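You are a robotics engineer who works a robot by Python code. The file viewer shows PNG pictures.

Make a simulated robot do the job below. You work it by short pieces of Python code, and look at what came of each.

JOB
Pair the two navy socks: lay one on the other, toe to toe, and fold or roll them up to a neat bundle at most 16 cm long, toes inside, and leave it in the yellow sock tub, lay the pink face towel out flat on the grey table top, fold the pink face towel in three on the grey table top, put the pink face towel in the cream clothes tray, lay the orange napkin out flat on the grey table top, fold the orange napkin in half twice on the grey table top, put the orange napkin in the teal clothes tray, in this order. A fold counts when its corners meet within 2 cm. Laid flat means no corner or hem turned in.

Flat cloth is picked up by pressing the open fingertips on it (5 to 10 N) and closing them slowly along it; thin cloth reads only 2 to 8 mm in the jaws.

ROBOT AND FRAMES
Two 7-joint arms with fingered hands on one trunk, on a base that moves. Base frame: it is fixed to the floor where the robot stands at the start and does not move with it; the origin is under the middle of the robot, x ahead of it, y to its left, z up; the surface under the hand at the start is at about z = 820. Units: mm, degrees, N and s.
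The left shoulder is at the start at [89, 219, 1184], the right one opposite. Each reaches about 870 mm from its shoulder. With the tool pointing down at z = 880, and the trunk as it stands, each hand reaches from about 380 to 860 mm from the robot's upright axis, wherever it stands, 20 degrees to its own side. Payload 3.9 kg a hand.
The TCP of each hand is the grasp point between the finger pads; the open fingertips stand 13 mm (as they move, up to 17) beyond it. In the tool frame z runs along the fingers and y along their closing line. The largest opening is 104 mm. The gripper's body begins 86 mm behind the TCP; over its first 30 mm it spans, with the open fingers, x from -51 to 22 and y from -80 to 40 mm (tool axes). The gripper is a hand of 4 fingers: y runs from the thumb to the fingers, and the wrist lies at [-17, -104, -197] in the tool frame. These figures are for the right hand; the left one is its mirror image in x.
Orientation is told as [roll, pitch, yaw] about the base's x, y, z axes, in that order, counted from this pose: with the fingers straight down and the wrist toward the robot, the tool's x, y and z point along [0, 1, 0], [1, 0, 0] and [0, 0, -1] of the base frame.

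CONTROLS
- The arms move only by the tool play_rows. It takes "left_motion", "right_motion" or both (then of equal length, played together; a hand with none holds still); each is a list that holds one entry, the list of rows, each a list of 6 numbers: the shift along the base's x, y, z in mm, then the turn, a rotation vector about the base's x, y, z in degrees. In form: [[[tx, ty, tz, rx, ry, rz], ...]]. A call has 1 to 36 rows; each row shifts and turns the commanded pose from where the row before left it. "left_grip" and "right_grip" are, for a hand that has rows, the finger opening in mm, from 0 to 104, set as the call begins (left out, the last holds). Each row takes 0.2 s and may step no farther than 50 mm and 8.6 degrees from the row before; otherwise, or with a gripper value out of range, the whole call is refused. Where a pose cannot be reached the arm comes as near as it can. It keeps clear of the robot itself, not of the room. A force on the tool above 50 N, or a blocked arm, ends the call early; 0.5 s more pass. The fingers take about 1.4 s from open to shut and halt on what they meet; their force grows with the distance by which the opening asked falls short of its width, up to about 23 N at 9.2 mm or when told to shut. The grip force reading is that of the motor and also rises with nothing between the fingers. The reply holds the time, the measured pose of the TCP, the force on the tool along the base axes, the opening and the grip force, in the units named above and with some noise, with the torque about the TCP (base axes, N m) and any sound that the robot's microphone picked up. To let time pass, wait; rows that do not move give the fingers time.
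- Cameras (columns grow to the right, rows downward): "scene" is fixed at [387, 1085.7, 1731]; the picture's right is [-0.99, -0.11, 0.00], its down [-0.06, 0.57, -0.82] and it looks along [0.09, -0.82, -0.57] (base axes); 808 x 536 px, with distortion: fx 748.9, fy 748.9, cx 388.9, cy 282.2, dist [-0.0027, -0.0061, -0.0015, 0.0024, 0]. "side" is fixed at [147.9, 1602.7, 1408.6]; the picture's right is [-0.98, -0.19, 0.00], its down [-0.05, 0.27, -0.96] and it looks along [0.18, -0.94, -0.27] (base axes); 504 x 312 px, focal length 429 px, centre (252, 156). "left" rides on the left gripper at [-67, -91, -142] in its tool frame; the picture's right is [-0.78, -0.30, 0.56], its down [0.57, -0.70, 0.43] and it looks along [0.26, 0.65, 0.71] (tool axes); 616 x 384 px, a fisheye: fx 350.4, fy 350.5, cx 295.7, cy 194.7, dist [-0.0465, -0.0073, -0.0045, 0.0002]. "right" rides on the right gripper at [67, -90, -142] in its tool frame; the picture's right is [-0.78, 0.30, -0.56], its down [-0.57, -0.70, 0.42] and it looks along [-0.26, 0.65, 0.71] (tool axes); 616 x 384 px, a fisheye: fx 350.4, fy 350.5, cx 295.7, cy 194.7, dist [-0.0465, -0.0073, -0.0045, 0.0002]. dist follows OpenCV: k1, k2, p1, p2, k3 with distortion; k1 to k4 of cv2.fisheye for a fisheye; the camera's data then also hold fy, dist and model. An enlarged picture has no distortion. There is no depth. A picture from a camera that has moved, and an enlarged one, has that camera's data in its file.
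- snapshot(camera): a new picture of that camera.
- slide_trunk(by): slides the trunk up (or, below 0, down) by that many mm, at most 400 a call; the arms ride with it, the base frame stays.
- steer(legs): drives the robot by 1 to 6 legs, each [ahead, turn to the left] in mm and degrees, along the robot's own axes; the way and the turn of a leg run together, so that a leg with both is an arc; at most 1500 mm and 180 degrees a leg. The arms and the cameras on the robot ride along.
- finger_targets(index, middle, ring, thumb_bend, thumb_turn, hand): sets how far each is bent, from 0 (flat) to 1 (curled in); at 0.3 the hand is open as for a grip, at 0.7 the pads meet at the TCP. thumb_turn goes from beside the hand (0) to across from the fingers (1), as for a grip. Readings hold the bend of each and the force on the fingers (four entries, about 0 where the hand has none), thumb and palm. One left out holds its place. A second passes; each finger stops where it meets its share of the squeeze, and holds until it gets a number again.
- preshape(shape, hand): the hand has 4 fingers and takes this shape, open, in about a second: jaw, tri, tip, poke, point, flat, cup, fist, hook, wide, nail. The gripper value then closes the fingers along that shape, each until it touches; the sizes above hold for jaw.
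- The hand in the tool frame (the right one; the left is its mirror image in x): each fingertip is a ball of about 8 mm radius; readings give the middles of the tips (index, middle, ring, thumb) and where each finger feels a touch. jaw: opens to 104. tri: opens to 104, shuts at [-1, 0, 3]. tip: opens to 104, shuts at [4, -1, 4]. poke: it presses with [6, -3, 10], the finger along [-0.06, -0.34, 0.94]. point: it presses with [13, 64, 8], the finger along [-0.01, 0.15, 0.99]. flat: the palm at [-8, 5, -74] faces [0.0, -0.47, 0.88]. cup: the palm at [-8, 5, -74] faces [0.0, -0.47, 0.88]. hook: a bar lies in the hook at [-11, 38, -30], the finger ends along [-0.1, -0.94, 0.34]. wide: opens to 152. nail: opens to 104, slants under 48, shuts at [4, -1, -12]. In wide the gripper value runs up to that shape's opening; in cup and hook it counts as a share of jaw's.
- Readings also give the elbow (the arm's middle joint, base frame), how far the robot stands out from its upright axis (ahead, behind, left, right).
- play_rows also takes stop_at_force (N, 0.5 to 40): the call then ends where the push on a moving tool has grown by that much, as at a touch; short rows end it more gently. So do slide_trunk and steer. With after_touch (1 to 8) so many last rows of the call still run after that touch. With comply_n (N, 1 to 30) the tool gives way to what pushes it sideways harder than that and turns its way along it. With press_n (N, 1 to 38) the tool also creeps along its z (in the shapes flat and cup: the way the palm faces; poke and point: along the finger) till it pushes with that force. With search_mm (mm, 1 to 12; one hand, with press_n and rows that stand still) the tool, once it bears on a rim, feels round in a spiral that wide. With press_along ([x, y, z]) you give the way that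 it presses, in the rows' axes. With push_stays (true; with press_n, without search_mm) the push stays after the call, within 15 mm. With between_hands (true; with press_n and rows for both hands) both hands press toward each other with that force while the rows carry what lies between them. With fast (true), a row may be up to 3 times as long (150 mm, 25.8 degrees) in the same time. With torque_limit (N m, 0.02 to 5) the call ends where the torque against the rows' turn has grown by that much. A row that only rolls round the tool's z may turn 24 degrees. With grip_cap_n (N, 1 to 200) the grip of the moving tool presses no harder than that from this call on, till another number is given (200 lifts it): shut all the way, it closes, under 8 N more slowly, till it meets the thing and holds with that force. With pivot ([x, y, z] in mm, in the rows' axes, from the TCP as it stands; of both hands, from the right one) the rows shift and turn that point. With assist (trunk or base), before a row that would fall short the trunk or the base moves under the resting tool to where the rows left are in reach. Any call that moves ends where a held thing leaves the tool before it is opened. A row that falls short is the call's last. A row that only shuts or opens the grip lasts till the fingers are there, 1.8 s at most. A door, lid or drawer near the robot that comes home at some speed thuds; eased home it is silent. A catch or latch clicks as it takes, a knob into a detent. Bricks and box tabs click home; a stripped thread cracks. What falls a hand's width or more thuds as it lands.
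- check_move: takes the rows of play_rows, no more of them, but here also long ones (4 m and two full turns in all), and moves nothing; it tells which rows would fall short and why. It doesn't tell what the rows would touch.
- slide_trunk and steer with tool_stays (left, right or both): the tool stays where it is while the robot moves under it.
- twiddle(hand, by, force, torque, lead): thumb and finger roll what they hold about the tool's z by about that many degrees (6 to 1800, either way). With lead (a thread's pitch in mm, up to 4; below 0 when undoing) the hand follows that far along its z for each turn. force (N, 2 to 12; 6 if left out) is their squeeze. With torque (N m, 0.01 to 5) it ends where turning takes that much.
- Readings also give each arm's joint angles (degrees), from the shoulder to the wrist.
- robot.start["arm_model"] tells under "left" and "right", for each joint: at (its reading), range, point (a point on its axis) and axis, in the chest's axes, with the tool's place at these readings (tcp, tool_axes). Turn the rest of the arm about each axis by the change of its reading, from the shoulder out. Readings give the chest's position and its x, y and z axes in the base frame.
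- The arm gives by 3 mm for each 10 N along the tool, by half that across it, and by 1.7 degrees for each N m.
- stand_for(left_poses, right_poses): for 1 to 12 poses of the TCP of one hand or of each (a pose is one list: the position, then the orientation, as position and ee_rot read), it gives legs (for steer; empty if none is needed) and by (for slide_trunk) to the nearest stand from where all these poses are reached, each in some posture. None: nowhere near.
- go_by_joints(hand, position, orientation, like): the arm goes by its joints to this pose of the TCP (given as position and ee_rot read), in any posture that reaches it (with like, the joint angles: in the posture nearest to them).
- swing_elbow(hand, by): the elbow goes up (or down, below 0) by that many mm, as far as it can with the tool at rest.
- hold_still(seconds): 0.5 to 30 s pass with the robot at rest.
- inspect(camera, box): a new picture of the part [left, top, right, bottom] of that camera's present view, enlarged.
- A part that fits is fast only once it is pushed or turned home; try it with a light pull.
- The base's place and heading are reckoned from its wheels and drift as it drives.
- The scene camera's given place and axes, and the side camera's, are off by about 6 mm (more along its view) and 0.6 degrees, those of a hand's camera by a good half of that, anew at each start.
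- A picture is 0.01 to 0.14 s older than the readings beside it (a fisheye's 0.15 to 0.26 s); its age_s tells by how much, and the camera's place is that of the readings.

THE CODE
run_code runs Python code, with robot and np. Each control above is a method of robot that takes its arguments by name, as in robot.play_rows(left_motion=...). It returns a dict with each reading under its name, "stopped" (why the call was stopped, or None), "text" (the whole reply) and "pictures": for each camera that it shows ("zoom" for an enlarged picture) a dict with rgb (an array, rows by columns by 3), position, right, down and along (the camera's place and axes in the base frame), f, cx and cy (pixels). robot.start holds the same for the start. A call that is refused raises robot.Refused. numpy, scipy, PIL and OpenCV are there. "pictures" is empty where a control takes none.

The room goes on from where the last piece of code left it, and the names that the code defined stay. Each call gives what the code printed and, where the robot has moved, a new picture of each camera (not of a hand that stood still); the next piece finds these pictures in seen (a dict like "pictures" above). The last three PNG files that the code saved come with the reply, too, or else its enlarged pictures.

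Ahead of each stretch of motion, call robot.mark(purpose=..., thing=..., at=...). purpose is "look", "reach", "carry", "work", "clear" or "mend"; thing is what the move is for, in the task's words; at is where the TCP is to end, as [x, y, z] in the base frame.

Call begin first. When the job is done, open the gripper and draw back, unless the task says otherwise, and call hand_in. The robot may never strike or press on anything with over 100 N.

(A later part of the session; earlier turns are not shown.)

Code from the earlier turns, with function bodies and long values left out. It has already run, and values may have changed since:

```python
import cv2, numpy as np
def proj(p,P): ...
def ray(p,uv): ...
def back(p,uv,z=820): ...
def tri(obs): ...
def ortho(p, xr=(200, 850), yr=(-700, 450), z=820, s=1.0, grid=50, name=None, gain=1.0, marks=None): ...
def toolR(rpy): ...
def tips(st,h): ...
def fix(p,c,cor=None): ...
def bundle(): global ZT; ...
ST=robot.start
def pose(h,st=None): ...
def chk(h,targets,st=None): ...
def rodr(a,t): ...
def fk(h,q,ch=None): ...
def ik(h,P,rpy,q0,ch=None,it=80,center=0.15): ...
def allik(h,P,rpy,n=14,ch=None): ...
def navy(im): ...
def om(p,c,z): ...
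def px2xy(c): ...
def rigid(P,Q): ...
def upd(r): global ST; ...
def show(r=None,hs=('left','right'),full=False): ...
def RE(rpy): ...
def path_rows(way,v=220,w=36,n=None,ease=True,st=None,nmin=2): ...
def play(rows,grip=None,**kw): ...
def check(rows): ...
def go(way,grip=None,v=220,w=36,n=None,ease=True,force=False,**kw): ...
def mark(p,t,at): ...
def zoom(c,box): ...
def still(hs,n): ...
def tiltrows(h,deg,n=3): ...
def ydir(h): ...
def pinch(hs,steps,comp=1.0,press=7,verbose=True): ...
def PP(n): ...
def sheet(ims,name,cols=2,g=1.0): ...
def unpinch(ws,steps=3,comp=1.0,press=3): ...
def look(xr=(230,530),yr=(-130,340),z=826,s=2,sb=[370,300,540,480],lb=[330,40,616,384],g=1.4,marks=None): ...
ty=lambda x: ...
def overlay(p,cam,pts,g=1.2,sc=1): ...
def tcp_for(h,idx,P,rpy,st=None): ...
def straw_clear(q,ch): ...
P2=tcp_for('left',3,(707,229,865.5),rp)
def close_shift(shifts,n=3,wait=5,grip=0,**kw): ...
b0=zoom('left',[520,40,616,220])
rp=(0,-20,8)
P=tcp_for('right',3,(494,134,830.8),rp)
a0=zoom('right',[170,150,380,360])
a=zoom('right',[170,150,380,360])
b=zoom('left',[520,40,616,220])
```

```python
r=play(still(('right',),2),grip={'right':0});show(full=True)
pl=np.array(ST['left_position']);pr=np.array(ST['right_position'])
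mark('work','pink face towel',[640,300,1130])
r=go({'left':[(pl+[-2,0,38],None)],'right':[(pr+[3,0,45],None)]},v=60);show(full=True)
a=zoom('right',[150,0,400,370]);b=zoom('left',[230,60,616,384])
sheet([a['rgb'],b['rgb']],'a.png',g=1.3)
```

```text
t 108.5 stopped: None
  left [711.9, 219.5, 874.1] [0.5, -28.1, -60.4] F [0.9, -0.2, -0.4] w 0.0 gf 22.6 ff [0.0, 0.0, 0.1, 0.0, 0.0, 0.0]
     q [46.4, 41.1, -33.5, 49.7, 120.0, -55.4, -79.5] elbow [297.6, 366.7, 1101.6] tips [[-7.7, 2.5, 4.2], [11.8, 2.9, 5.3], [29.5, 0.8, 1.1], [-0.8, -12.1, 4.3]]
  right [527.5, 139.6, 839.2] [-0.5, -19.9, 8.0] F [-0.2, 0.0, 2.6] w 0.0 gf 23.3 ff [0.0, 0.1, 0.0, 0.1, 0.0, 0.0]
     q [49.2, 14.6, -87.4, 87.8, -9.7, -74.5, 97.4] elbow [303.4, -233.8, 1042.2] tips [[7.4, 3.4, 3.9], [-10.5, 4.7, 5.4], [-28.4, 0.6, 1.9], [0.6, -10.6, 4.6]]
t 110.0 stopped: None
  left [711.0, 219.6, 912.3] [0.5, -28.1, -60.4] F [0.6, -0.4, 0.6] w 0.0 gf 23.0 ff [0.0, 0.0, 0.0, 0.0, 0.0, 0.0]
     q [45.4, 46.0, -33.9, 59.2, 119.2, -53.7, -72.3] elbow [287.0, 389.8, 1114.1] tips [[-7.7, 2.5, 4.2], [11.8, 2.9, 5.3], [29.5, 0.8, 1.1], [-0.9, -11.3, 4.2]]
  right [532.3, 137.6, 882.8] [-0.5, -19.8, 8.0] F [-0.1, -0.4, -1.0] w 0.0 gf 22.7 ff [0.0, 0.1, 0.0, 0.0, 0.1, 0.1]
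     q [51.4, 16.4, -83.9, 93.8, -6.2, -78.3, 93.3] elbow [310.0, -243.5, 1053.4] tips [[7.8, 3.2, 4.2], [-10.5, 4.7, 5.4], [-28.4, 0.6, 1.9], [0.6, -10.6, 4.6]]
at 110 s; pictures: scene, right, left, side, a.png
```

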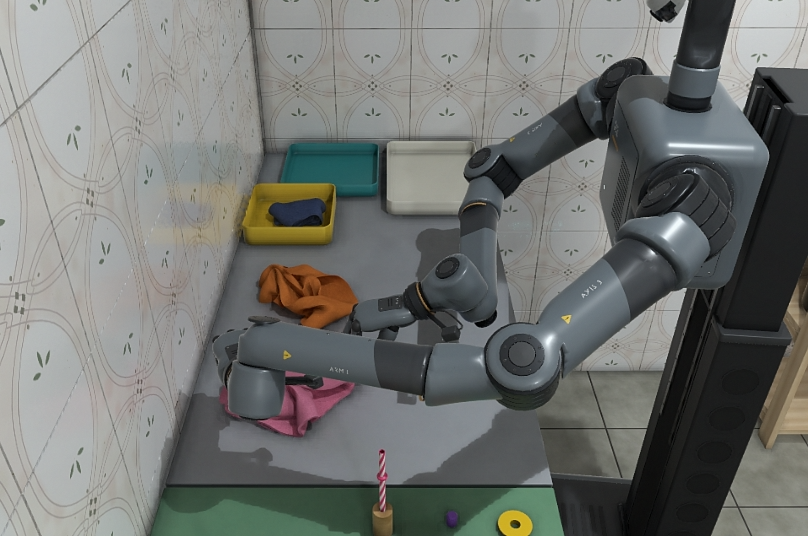

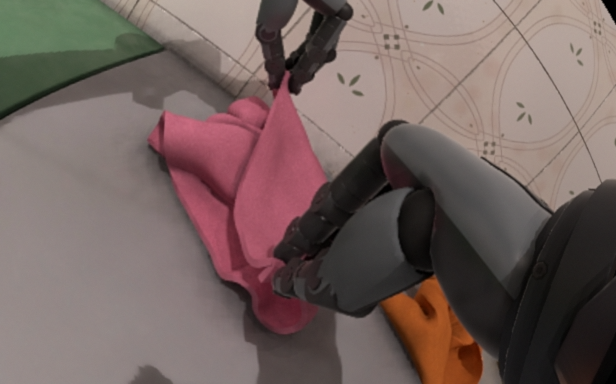

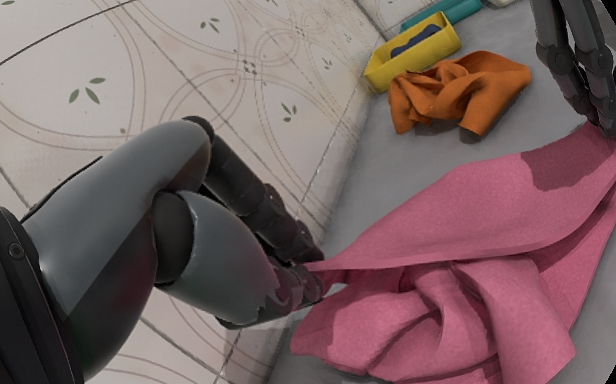

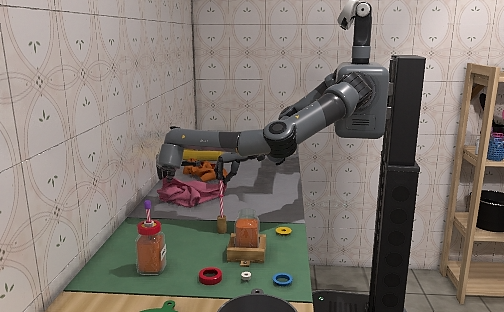

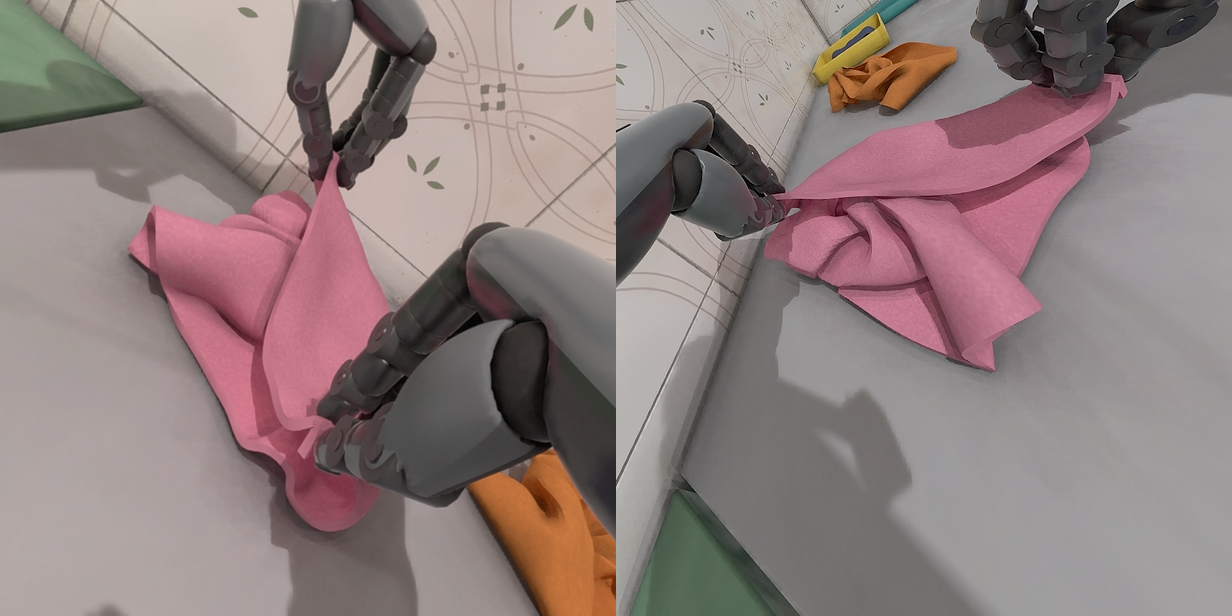

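```python
def pair(c,ang,dist,z,yl,yr,pl_,pr_):
    u=np.array([np.cos(np.radians(ang)),np.sin(np.radians(ang))])*dist/2
    return ((c[0]+u[0],c[1]+u[1],z),(0,pl_,yl)),((c[0]-u[0],c[1]-u[1],z),(0,pr_,yr))
W=[pair((625,180),32,203,985,-53,16,-28,-22),pair((640,183),60,212,1085,-30,42,-28,-24),pair((660,185),90,222,1150,-8,66,-28,-25)]
way={'left':[w[0] for w in W],'right':[w[1] for w in W]}
r=go(way,v=130,w=26);show(full=True)
a=zoom('scene',[200,200,420,450]);b=zoom('side',[140,90,260,215])
```

```text
t 116.7 stopped: None
  left [658.1, 295.1, 1148.4] [-0.3, -28.1, -7.7] F [-0.3, -0.5, -1.1] w 0.0 gf 23.2 ff [0.0, 0.1, 0.0, 0.0, 0.0, 0.0]
     q [39.0, 89.3, -40.2, 117.6, 39.3, -35.9, 60.3] elbow [166.0, 497.6, 1250.9] tips [[-7.7, 2.5, 4.2], [11.0, 3.2, 4.6], [29.5, 0.8, 1.1], [2.0, -10.9, 3.1]]
  right [657.6, 75.8, 1150.2] [0.3, -24.9, 66.0] F [0.1, 1.0, 1.0] w 0.0 gf 23.1 ff [0.0, 0.1, 0.0, 0.1, 0.0, 0.0]
     q [81.0, 47.1, -64.4, 90.7, 101.3, -35.0, -11.1] elbow [353.5, -339.3, 1259.1] tips [[7.8, 3.2, 4.2], [-11.2, 6.1, 5.4], [-28.4, 0.6, 1.9], [0.2, -9.3, 3.3]]
at 117 s; pictures: scene, right, left, side, 265_zoom.png, 266_zoom.png
```

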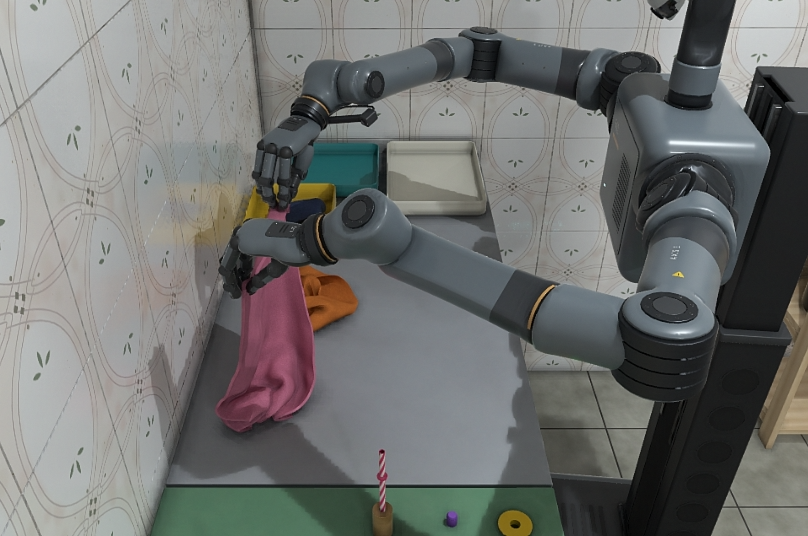

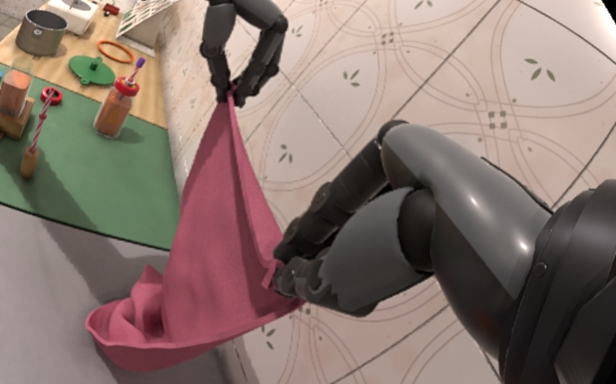

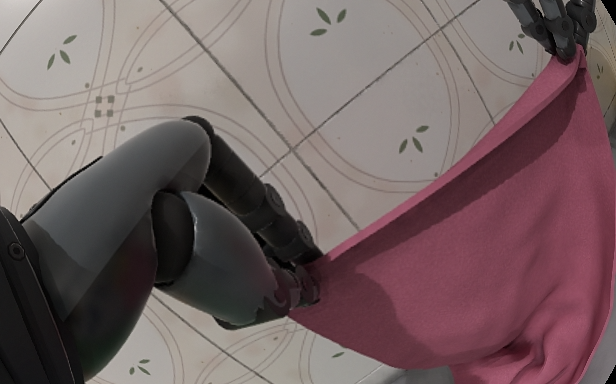

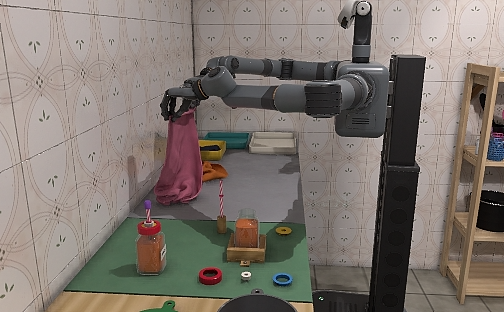

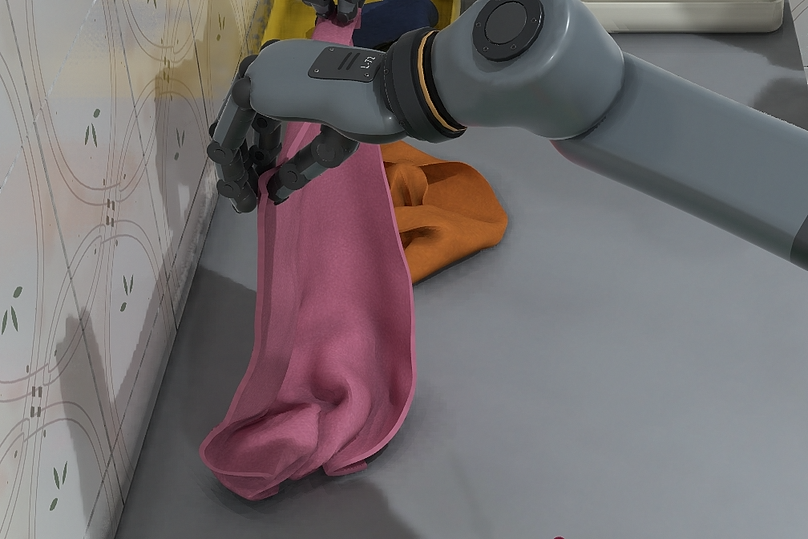

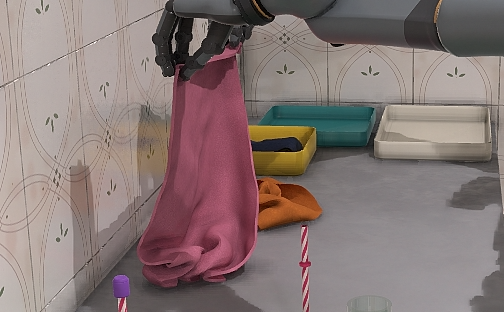

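```python
W=[pair((665,188),90,228,1250,-8,66,-32,-30),pair((668,190),90,232,1345,-8,66,-36,-34)]
way={'left':[w[0] for w in W],'right':[w[1] for w in W]}
mark('work','pink face towel',W[-1][0][0])
r=go(way,v=150,w=26);show(full=True)
a=zoom('scene',[170,130,420,450]);b=zoom('side',[120,20,270,215])
```

```text
t 119.2 stopped: None
  left [668.6, 305.2, 1344.8] [-0.2, -35.7, -8.2] F [0.0, -3.7, -1.2] w 0.0 gf 23.3 ff [0.1, 0.0, 0.0, 0.0, 0.0, 0.1]
     q [61.7, 90.5, -35.4, 109.6, 64.6, -46.6, 42.1] elbow [185.7, 486.0, 1288.4] tips [[-7.7, 2.5, 4.2], [11.0, 3.2, 4.6], [29.5, 0.8, 1.1], [2.0, -10.9, 3.1]]
  right [668.7, 75.5, 1343.9] [0.0, -33.9, 66.0] F [0.3, 4.3, -0.5] w 0.0 gf 23.0 ff [0.1, 0.1, 0.0, 0.0, 0.0, 0.0]
     q [93.5, 45.7, -52.3, 78.5, 110.3, -45.6, -12.8] elbow [355.4, -317.7, 1313.0] tips [[7.8, 3.2, 4.2], [-11.0, 4.9, 5.2], [-28.4, 0.6, 1.9], [0.2, -9.3, 3.3]]
at 119 s; pictures: scene, right, left, side, 270_zoom.png, 271_zoom.png
```

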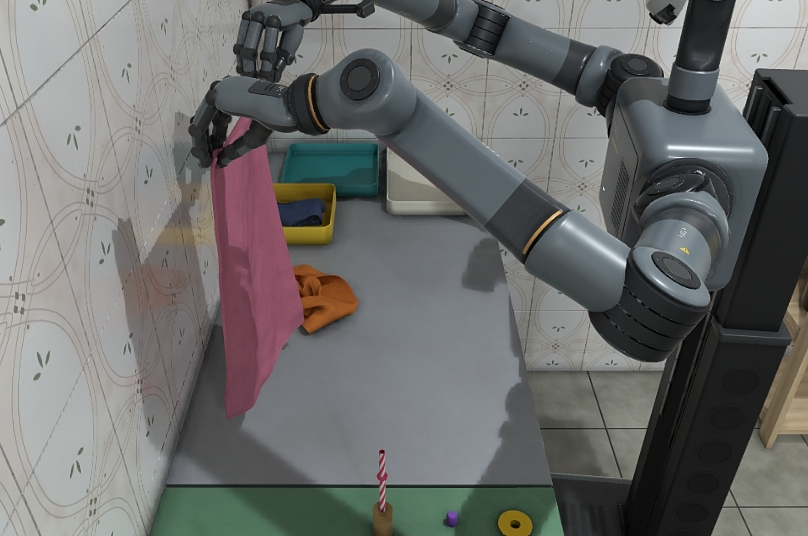

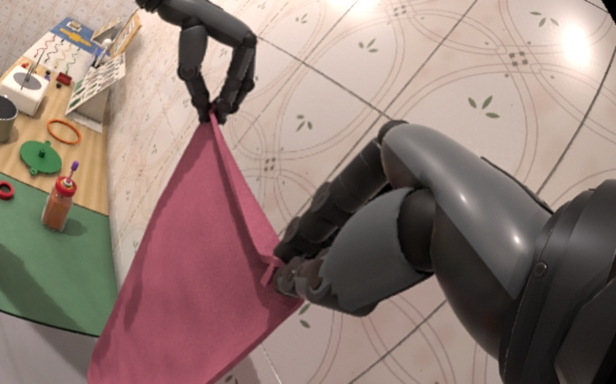

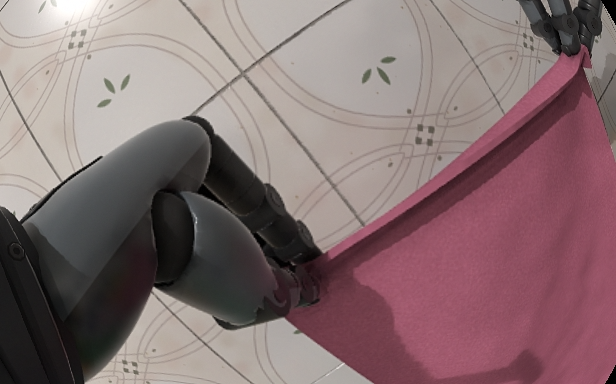

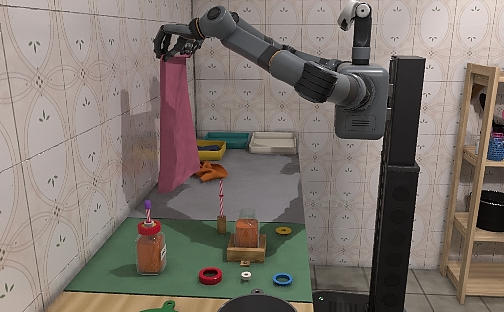

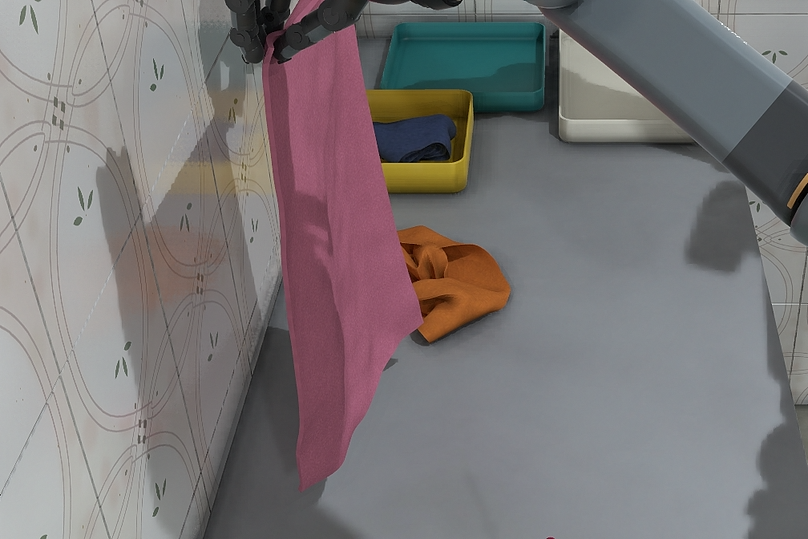

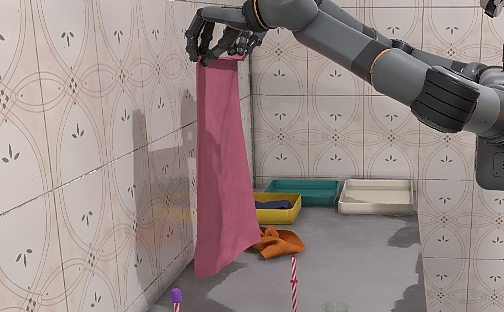

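```python
A=fix(a,'scene');B=fix(b,'side')
c3=tri([(A,(302,492)),(B,(195.5,278))]);c4=tri([(A,(424,323)),(B,(262,238))]);print(c3,c4,np.linalg.norm(c3[0]-c4[0]))
e=zoom('scene',[205,280,330,430]);f=zoom('side',[150,150,215,200]);g=zoom('left',[230,180,420,350]);h_=zoom('right',[220,200,370,340])
sheet([e['rgb'],f['rgb'],g['rgb'],h_['rgb']],'a.png',g=1.3)
```

```text
(array([707.4, 302.5, 879.9]), [np.float64(2.9349569412457517), np.float64(2.9349569412457748)]) (array([634.2,  66.9, 900.8]), [np.float64(0.5642970317801292), np.float64(0.5642970317802748)]) 247.57610058575278
at 122 s; pictures: a.png
```

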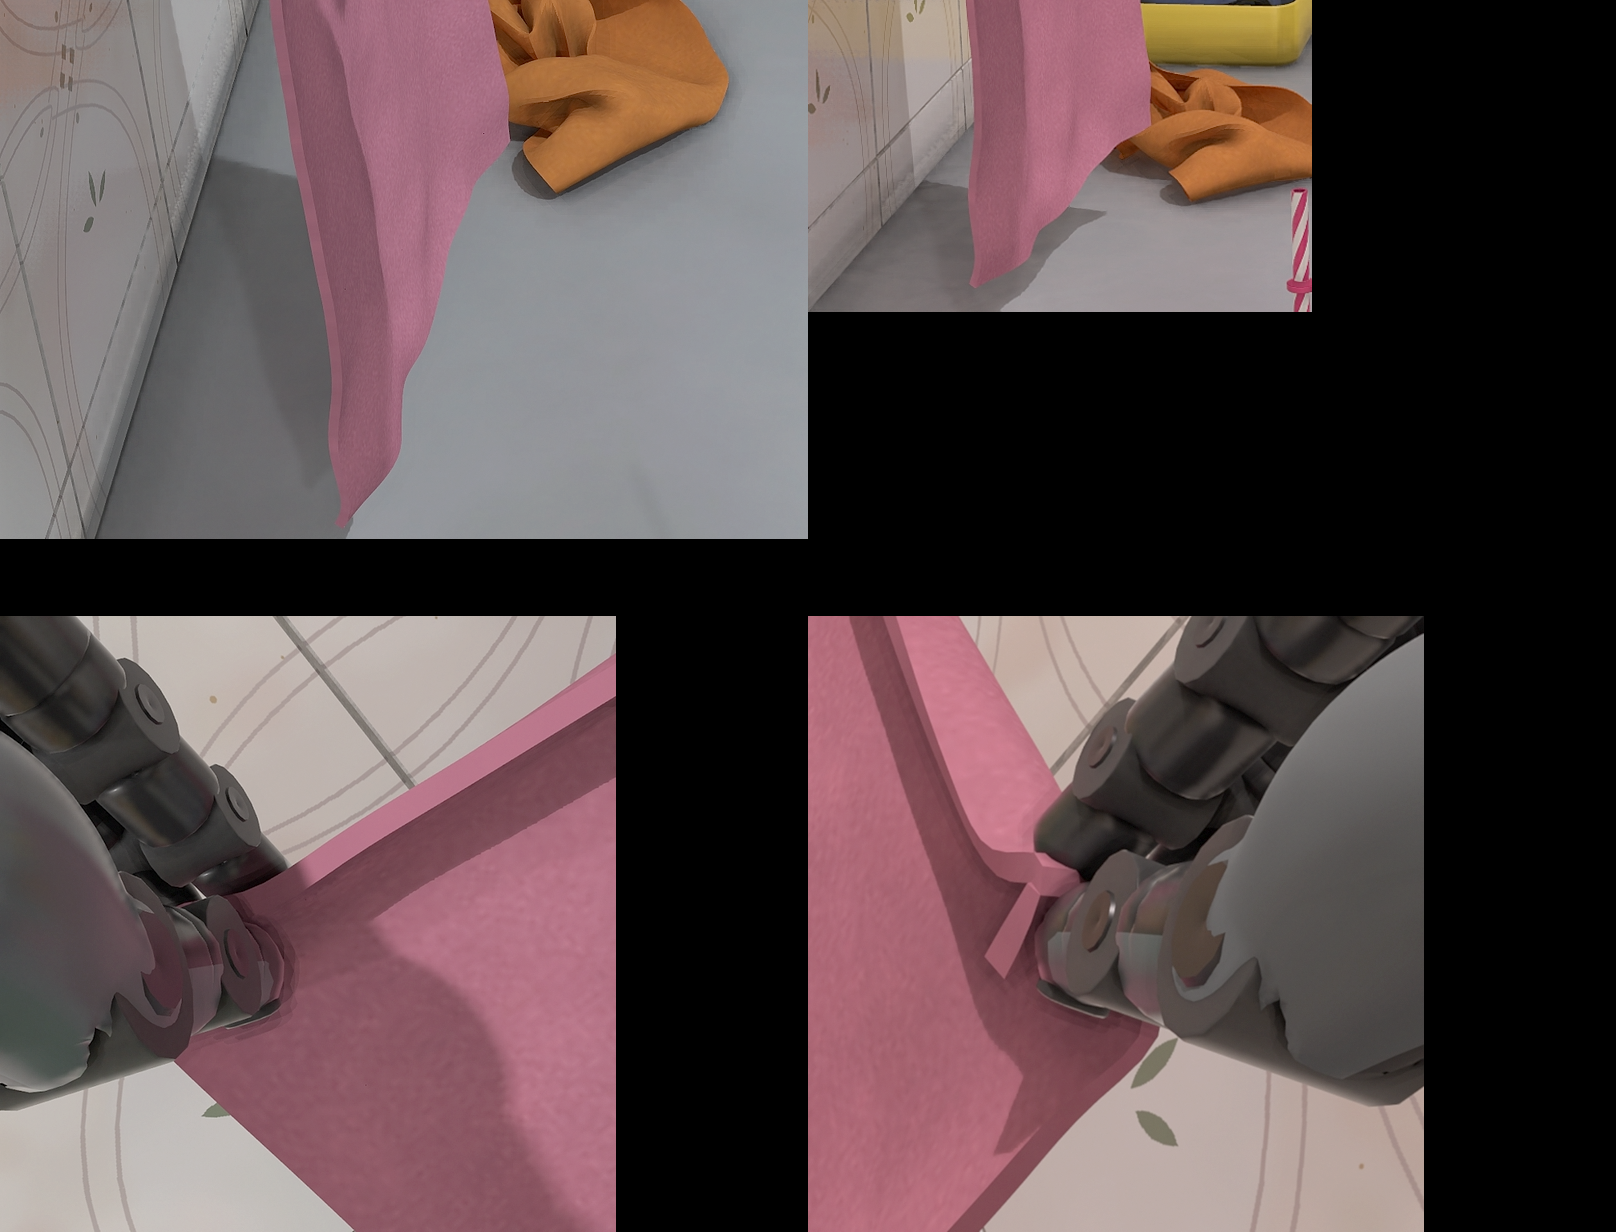

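```python
mark('work','pink face towel',[298,262,840])
r=upd(robot.slide_trunk(by=130,tool_stays='both'));show(full=True);print(r['chest position'],r['trunk travel left (down, up)'])
cy=lambda x:150+(x-285)*0.052
def PW(x,z,ang,dist,yl,yr,pl_,pr_): return pair((x,cy(x)),ang,dist,z,yl,yr,pl_,pr_)
W1=[PW(758,1312,102,224,-5,48,-36,-36)]
W2=[PW(742,1278,101,224,-5,48,-36,-36),PW(640,1188,96,224,-8,52,-30,-28),PW(520,1073,93,224,-12,58,-22,-20),PW(400,940,93,224,-16,62,-12,-14),PW(330,863,93,224,-18,64,-8,-12),PW(303,841,93,224,-18,64,-8,-12)]
way={'left':[w[0] for w in W1+W2],'right':[w[1] for w in W1+W2]}
print(check(path_rows(way,v=160,w=26)))
```

```text
t 124.6 stopped: None
  left [669.0, 305.0, 1344.9] [-0.2, -35.8, -8.2] F [0.3, -4.9, -1.2] w 0.0 gf 23.2 ff [0.0, 0.1, 0.1, 0.0, 0.1, 0.0]
     q [40.2, 91.9, -35.2, 116.2, 40.0, -32.7, 60.4] elbow [161.5, 498.3, 1385.8] tips [[-7.7, 2.5, 4.2], [11.0, 3.2, 4.6], [29.5, 0.8, 1.1], [2.0, -10.9, 3.1]]
  right [669.9, 75.5, 1344.0] [0.1, -34.2, 65.9] F [-0.3, 5.4, 1.2] w 0.0 gf 22.5 ff [0.0, 0.0, 0.0, 0.0, 0.0, 0.1]
     q [80.7, 48.0, -57.1, 89.5, 105.3, -33.3, -14.7] elbow [352.3, -346.2, 1383.5] tips [[7.8, 3.2, 4.2], [-11.3, 5.1, 5.4], [-28.4, 0.6, 1.9], [0.2, -9.3, 3.3]]
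[0.3, -0.3, 1355.0] [-808.0, 132.0]
(True, 'every row is in reach\nleft fingertips at the last pose, as now bent (base frame): [[299.0, 258.0, 838.0], [305.0, 274.0, 837.0], [307.0, 293.0, 841.0], [288.0, 270.0, 837.0]]\nright fingertips at the last pose, as now bent (base frame): [[304.0, 44.0, 838.0], [321.0, 39.0, 836.0], [335.0, 25.0, 840.0], [305.0, 30.0, 836.0]]')
at 125 s; pictures: scene, side
```

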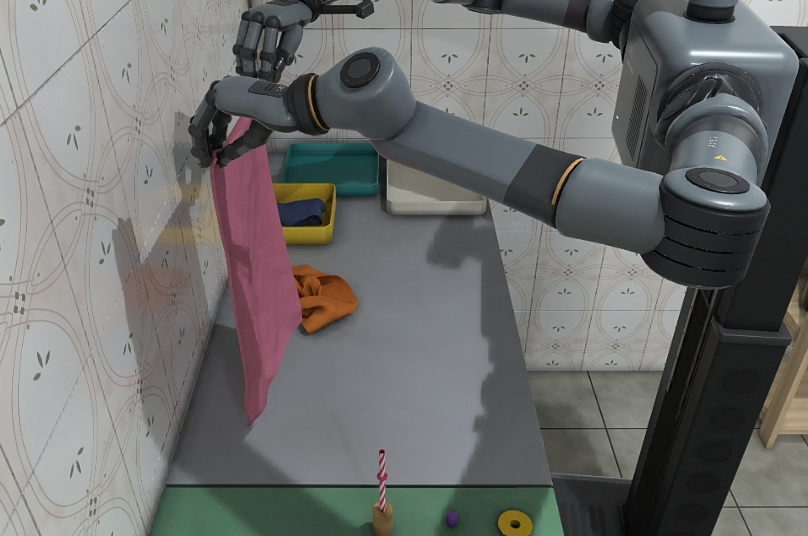

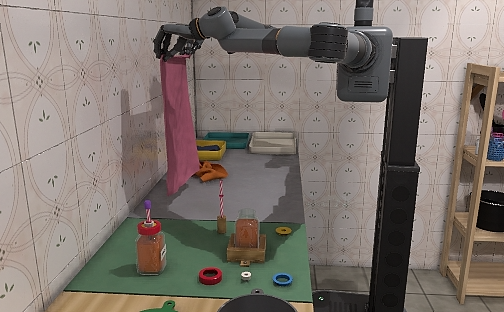

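```python
W1=[PW(752,1312,95,225,-6,50,-36,-36),PW(745,1280,95,225,-6,50,-36,-36),PW(700,1236,94,225,-7,51,-33,-32),PW(640,1183,94,225,-8,52,-30,-28)]
way={'left':[w[0] for w in W1],'right':[w[1] for w in W1]}
r=go(way,v=90,w=20);show(full=True)
a=zoom('scene',[170,200,420,470]);b=zoom('side',[120,60,270,225])
```

```text
t 129.8 stopped: None
  left [632.9, 282.1, 1184.1] [0.2, -30.4, -7.9] F [0.5, -3.9, 0.2] w 0.0 gf 23.2 ff [0.0, 0.0, 0.0, 0.0, 0.0, 0.1]
     q [18.7, 80.4, -33.5, 119.1, 12.2, -33.5, 71.7] elbow [142.1, 497.4, 1308.0] tips [[-7.7, 2.5, 4.2], [11.0, 3.2, 4.6], [29.5, 0.8, 1.1], [2.0, -10.9, 3.1]]
  right [647.1, 56.9, 1184.6] [0.1, -28.0, 51.9] F [0.0, 2.6, 0.3] w 0.0 gf 23.0 ff [0.0, 0.0, 0.0, 0.0, 0.0, 0.0]
     q [64.5, 49.3, -68.4, 102.6, 48.1, -24.1, 33.0] elbow [327.7, -374.7, 1309.4] tips [[7.8, 3.2, 4.2], [-11.8, 4.6, 5.0], [-28.4, 0.6, 1.9], [0.2, -9.3, 3.3]]
at 130 s; pictures: scene, right, left, side, 282_zoom.png, 283_zoom.png
```

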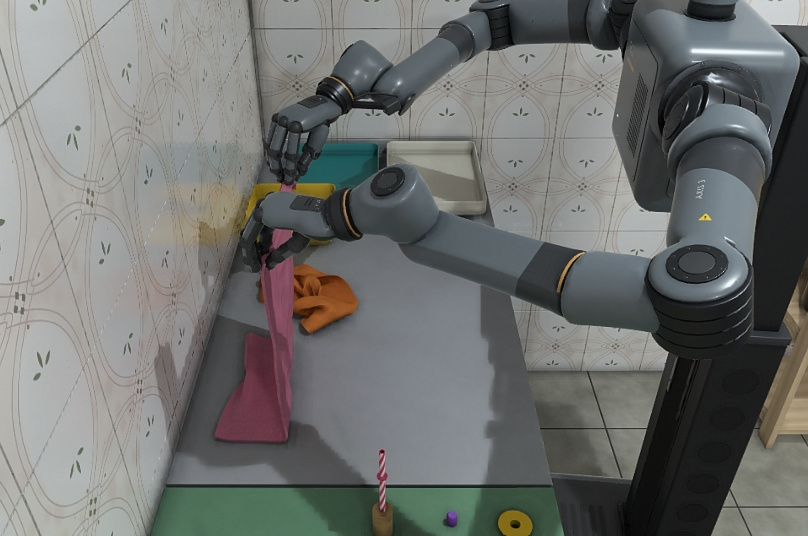

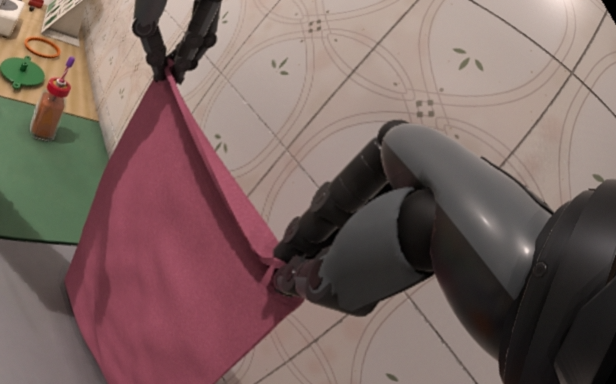

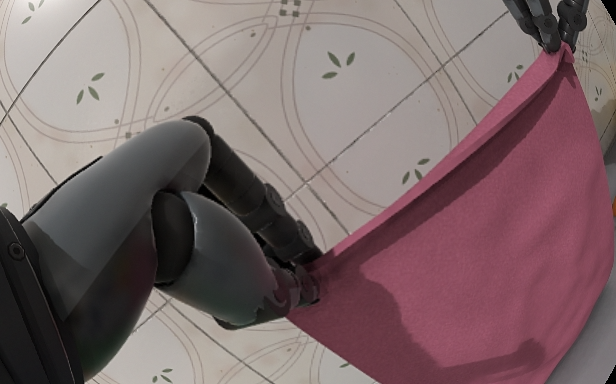

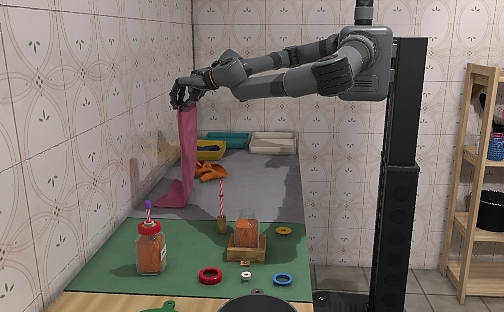

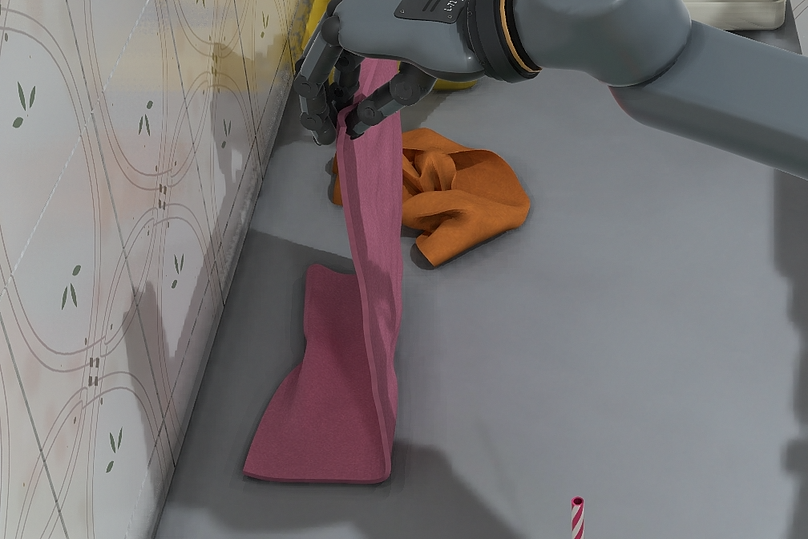

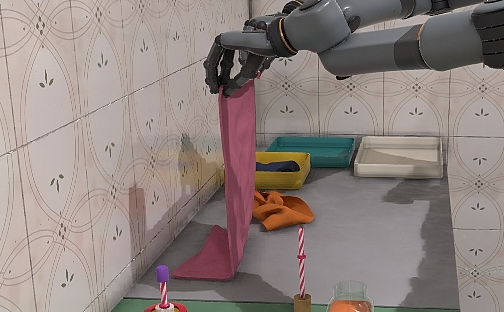

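```python
e=zoom('scene',[200,320,310,455]);f=zoom('side',[145,175,200,215])
ortho(fix(e,'scene'),z=823,name='o_s.png',xr=(560,840),yr=(0,360),s=2,gain=1.4)
sheet([e['rgb'],cv2.resize(f['rgb'],(808,500),interpolation=cv2.INTER_CUBIC)],'a.png',g=1.4)
```

```text
at 131 s; pictures: o_s.png, a.png
```

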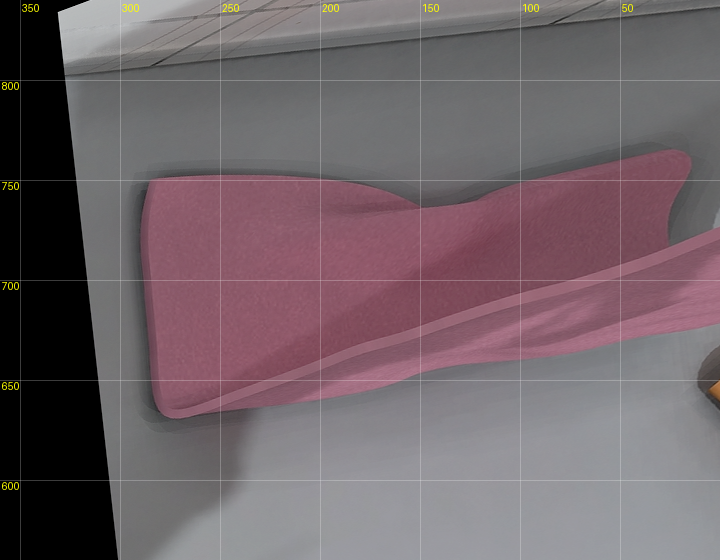

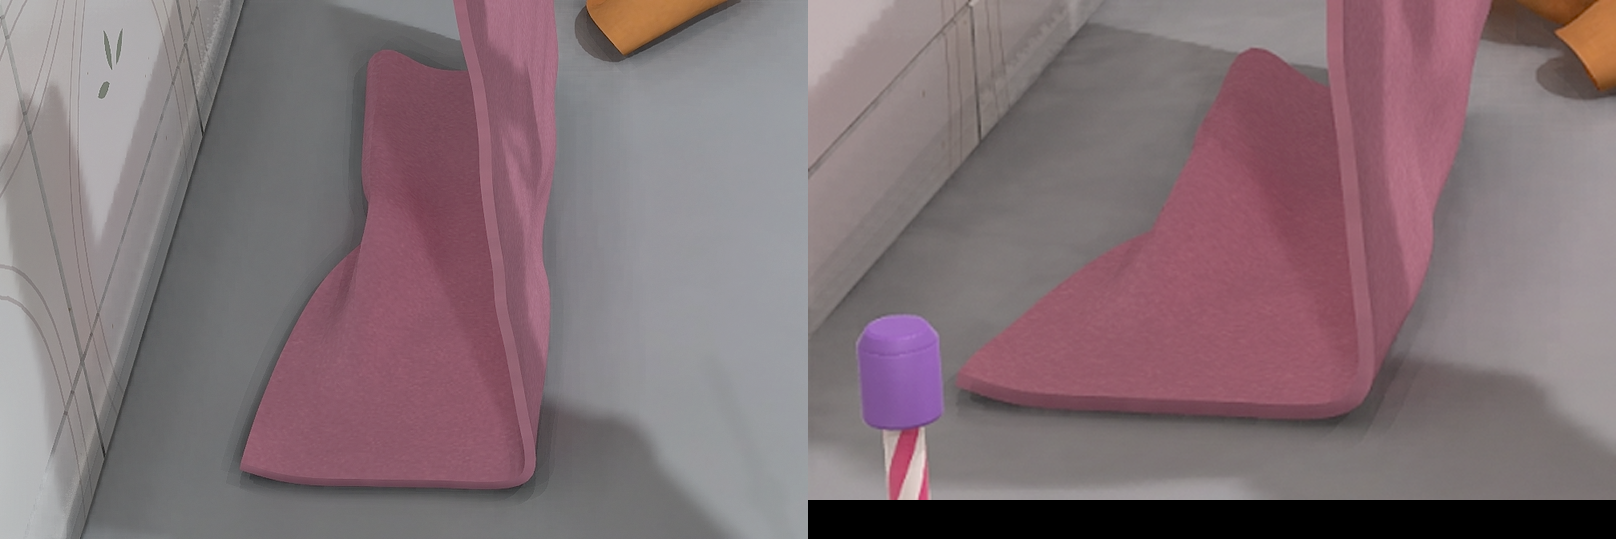

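```python
cy=lambda x:142+(x-285)*0.052
W2=[PW(540,1135,93,224,-11,56,-24,-22),PW(440,1030,93,224,-15,60,-15,-16),PW(360,925,92,224,-17,62,-10,-13),PW(312,858,92,224,-18,64,-8,-12),PW(296,842,92,224,-18,64,-8,-12)]
way={'left':[w[0] for w in W2],'right':[w[1] for w in W2]}
r=go(way,v=150,w=20);show(full=True)
e=zoom('scene',[200,300,560,480]);f=zoom('side',[145,165,320,225])
ortho(fix(e,'scene'),z=823,name='o_s.png',xr=(200,840),yr=(-60,360),s=1.5,gain=1.3)
e2=zoom('scene',[200,320,310,455]);f2=zoom('side',[145,175,200,215])
sheet([e2['rgb'],cv2.resize(f2['rgb'],(808,500),interpolation=cv2.INTER_CUBIC)],'a.png',g=1.4)
```

```text
t 135.7 stopped: None
  left [291.8, 253.9, 841.7] [-0.1, -7.8, -18.0] F [0.1, -4.0, 0.2] w 0.0 gf 23.4 ff [0.1, 0.0, 0.0, 0.1, 0.0, 0.0]
     q [-39.9, 55.6, -30.5, 113.5, -42.2, -13.5, 75.9] elbow [-77.4, 438.5, 1220.5] tips [[-7.7, 2.5, 4.2], [11.0, 3.2, 4.6], [29.5, 0.8, 1.1], [2.0, -10.9, 3.1]]
  right [299.3, 30.0, 841.3] [0.0, -12.4, 64.1] F [-0.3, 5.2, 0.7] w 0.0 gf 22.4 ff [0.0, 0.0, 0.0, 0.0, 0.1, 0.1]
     q [9.6, 44.7, -79.1, 110.4, -10.5, -22.3, 35.8] elbow [124.5, -402.9, 1133.5] tips [[6.6, 3.9, 4.4], [-11.8, 4.6, 5.0], [-28.4, 0.6, 1.9], [0.2, -9.3, 3.3]]
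at 136 s; pictures: scene, right, left, side, o_s.png, a.png
```

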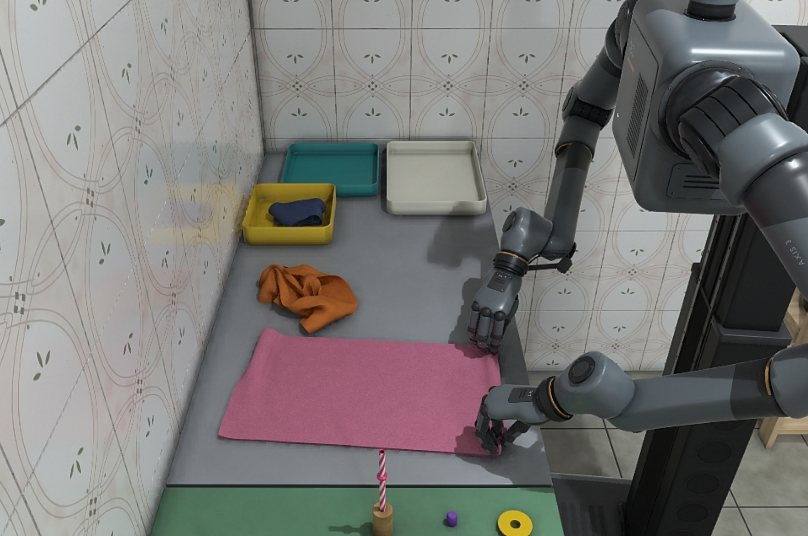

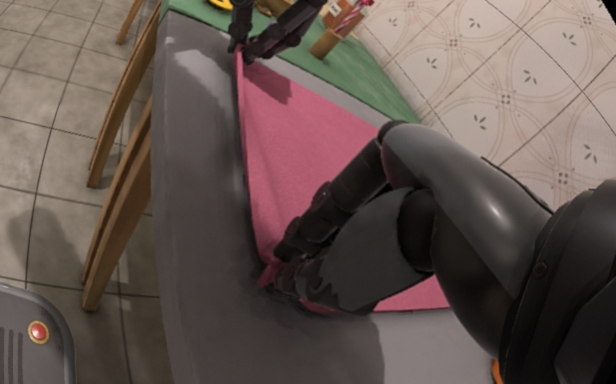

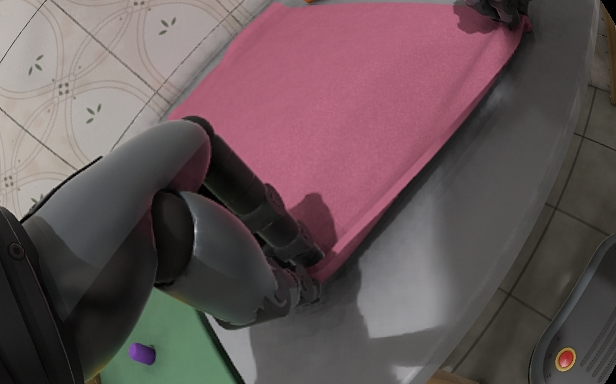

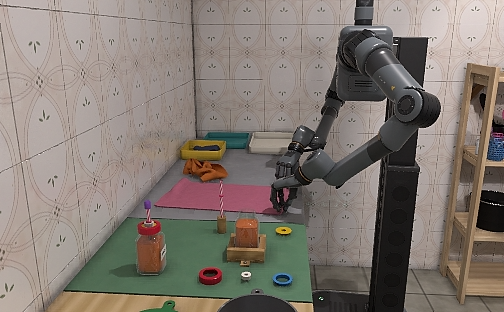

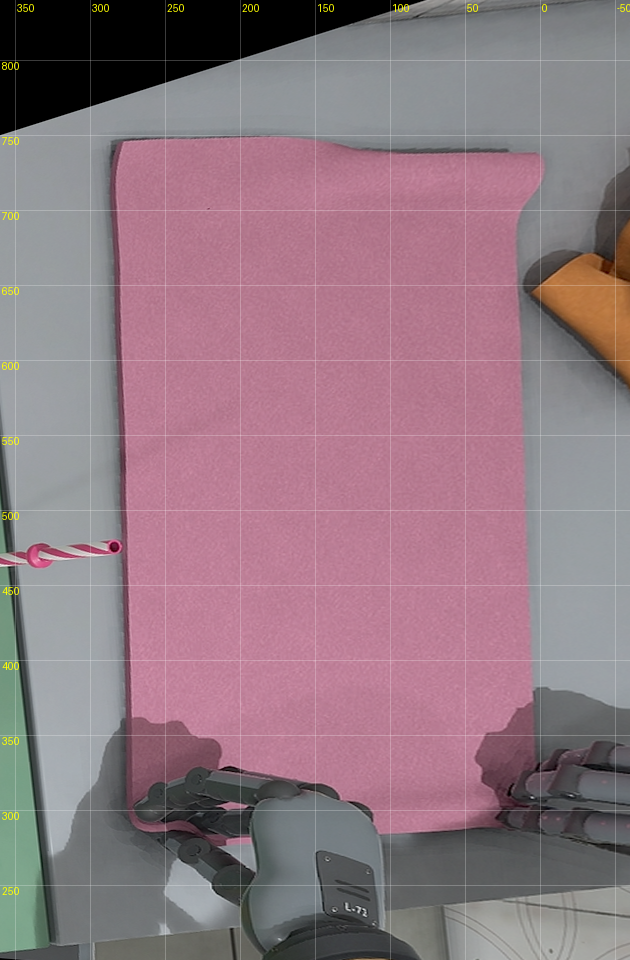

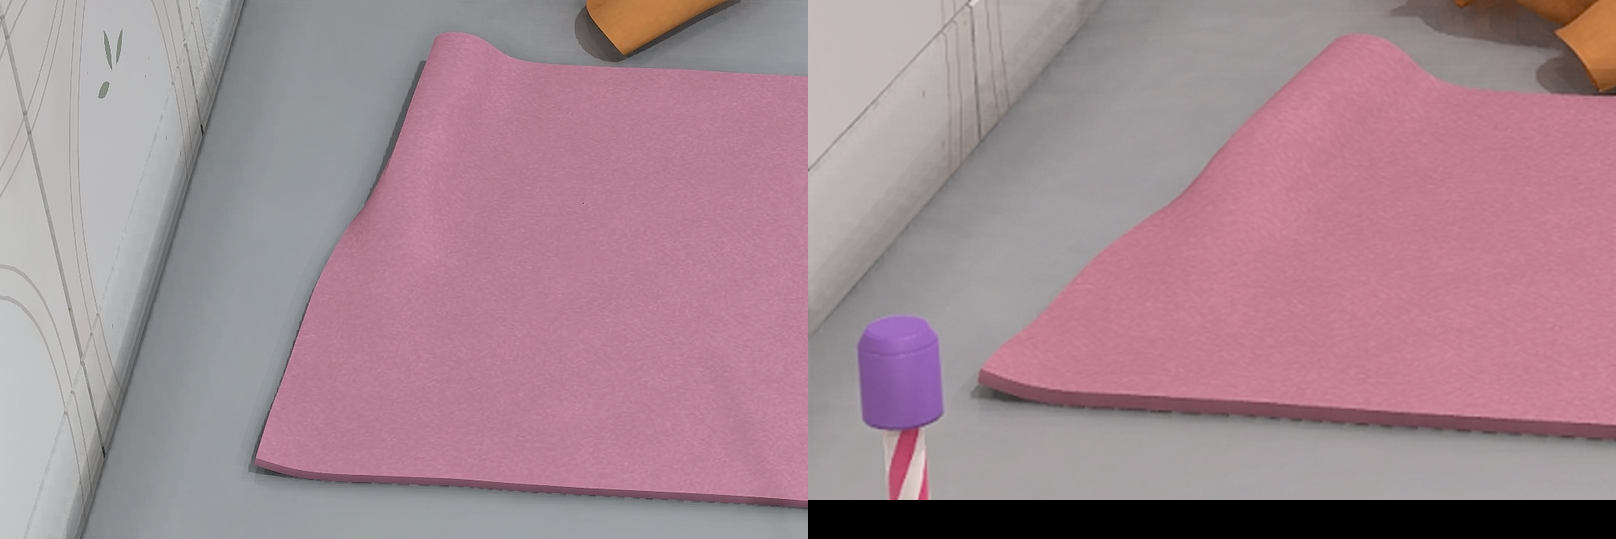

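```python
pl=np.array(ST['left_position']);pr=np.array(ST['right_position'])
mark('clear','pink face towel',[420,290,960])
r=go({'left':[(pl+[-4,0,3],None),(pl+[-2,2,45],None),((430,290,965),(0,-12,-15))],'right':[(pr+[-2,-3,3],None),(pr+[0,-2,45],None),((440,0,950),(0,-15,58))]},grip={'left':40,'right':40},v=150);show(full=True)
e=zoom('scene',[200,300,560,480]);f=zoom('side',[145,165,320,225])
ortho(fix(e,'scene'),z=823,name='o_s.png',xr=(200,840),yr=(-60,360),s=1.5,gain=1.3)
```

```text
t 138.0 stopped: None
  left [429.8, 293.5, 964.1] [-0.2, -12.0, -14.9] F [-0.2, -1.1, 0.2] w 40.4 gf 0.2 ff [0.1, 0.0, 0.0, 0.0, 0.0, 0.1]
     q [-21.8, 80.6, -29.4, 123.9, -13.7, -21.4, 79.4] elbow [32.0, 504.4, 1294.1] tips [[-8.8, 27.4, 3.3], [10.8, 27.8, 3.7], [32.1, 28.1, 0.2], [0.4, -29.6, 2.9]]
  right [442.7, -1.2, 949.4] [-0.2, -14.2, 58.1] F [0.3, -0.3, -0.3] w 40.7 gf 0.1 ff [0.0, 0.0, 0.0, 0.0, 0.0, 0.0]
     q [31.6, 55.2, -75.8, 118.4, 14.3, -25.6, 37.4] elbow [216.7, -429.2, 1205.8] tips [[9.2, 28.6, 3.0], [-10.9, 28.5, 3.9], [-32.4, 27.7, 0.2], [0.5, -28.3, 3.1]]
at 138 s; pictures: scene, right, left, side, o_s.png
```

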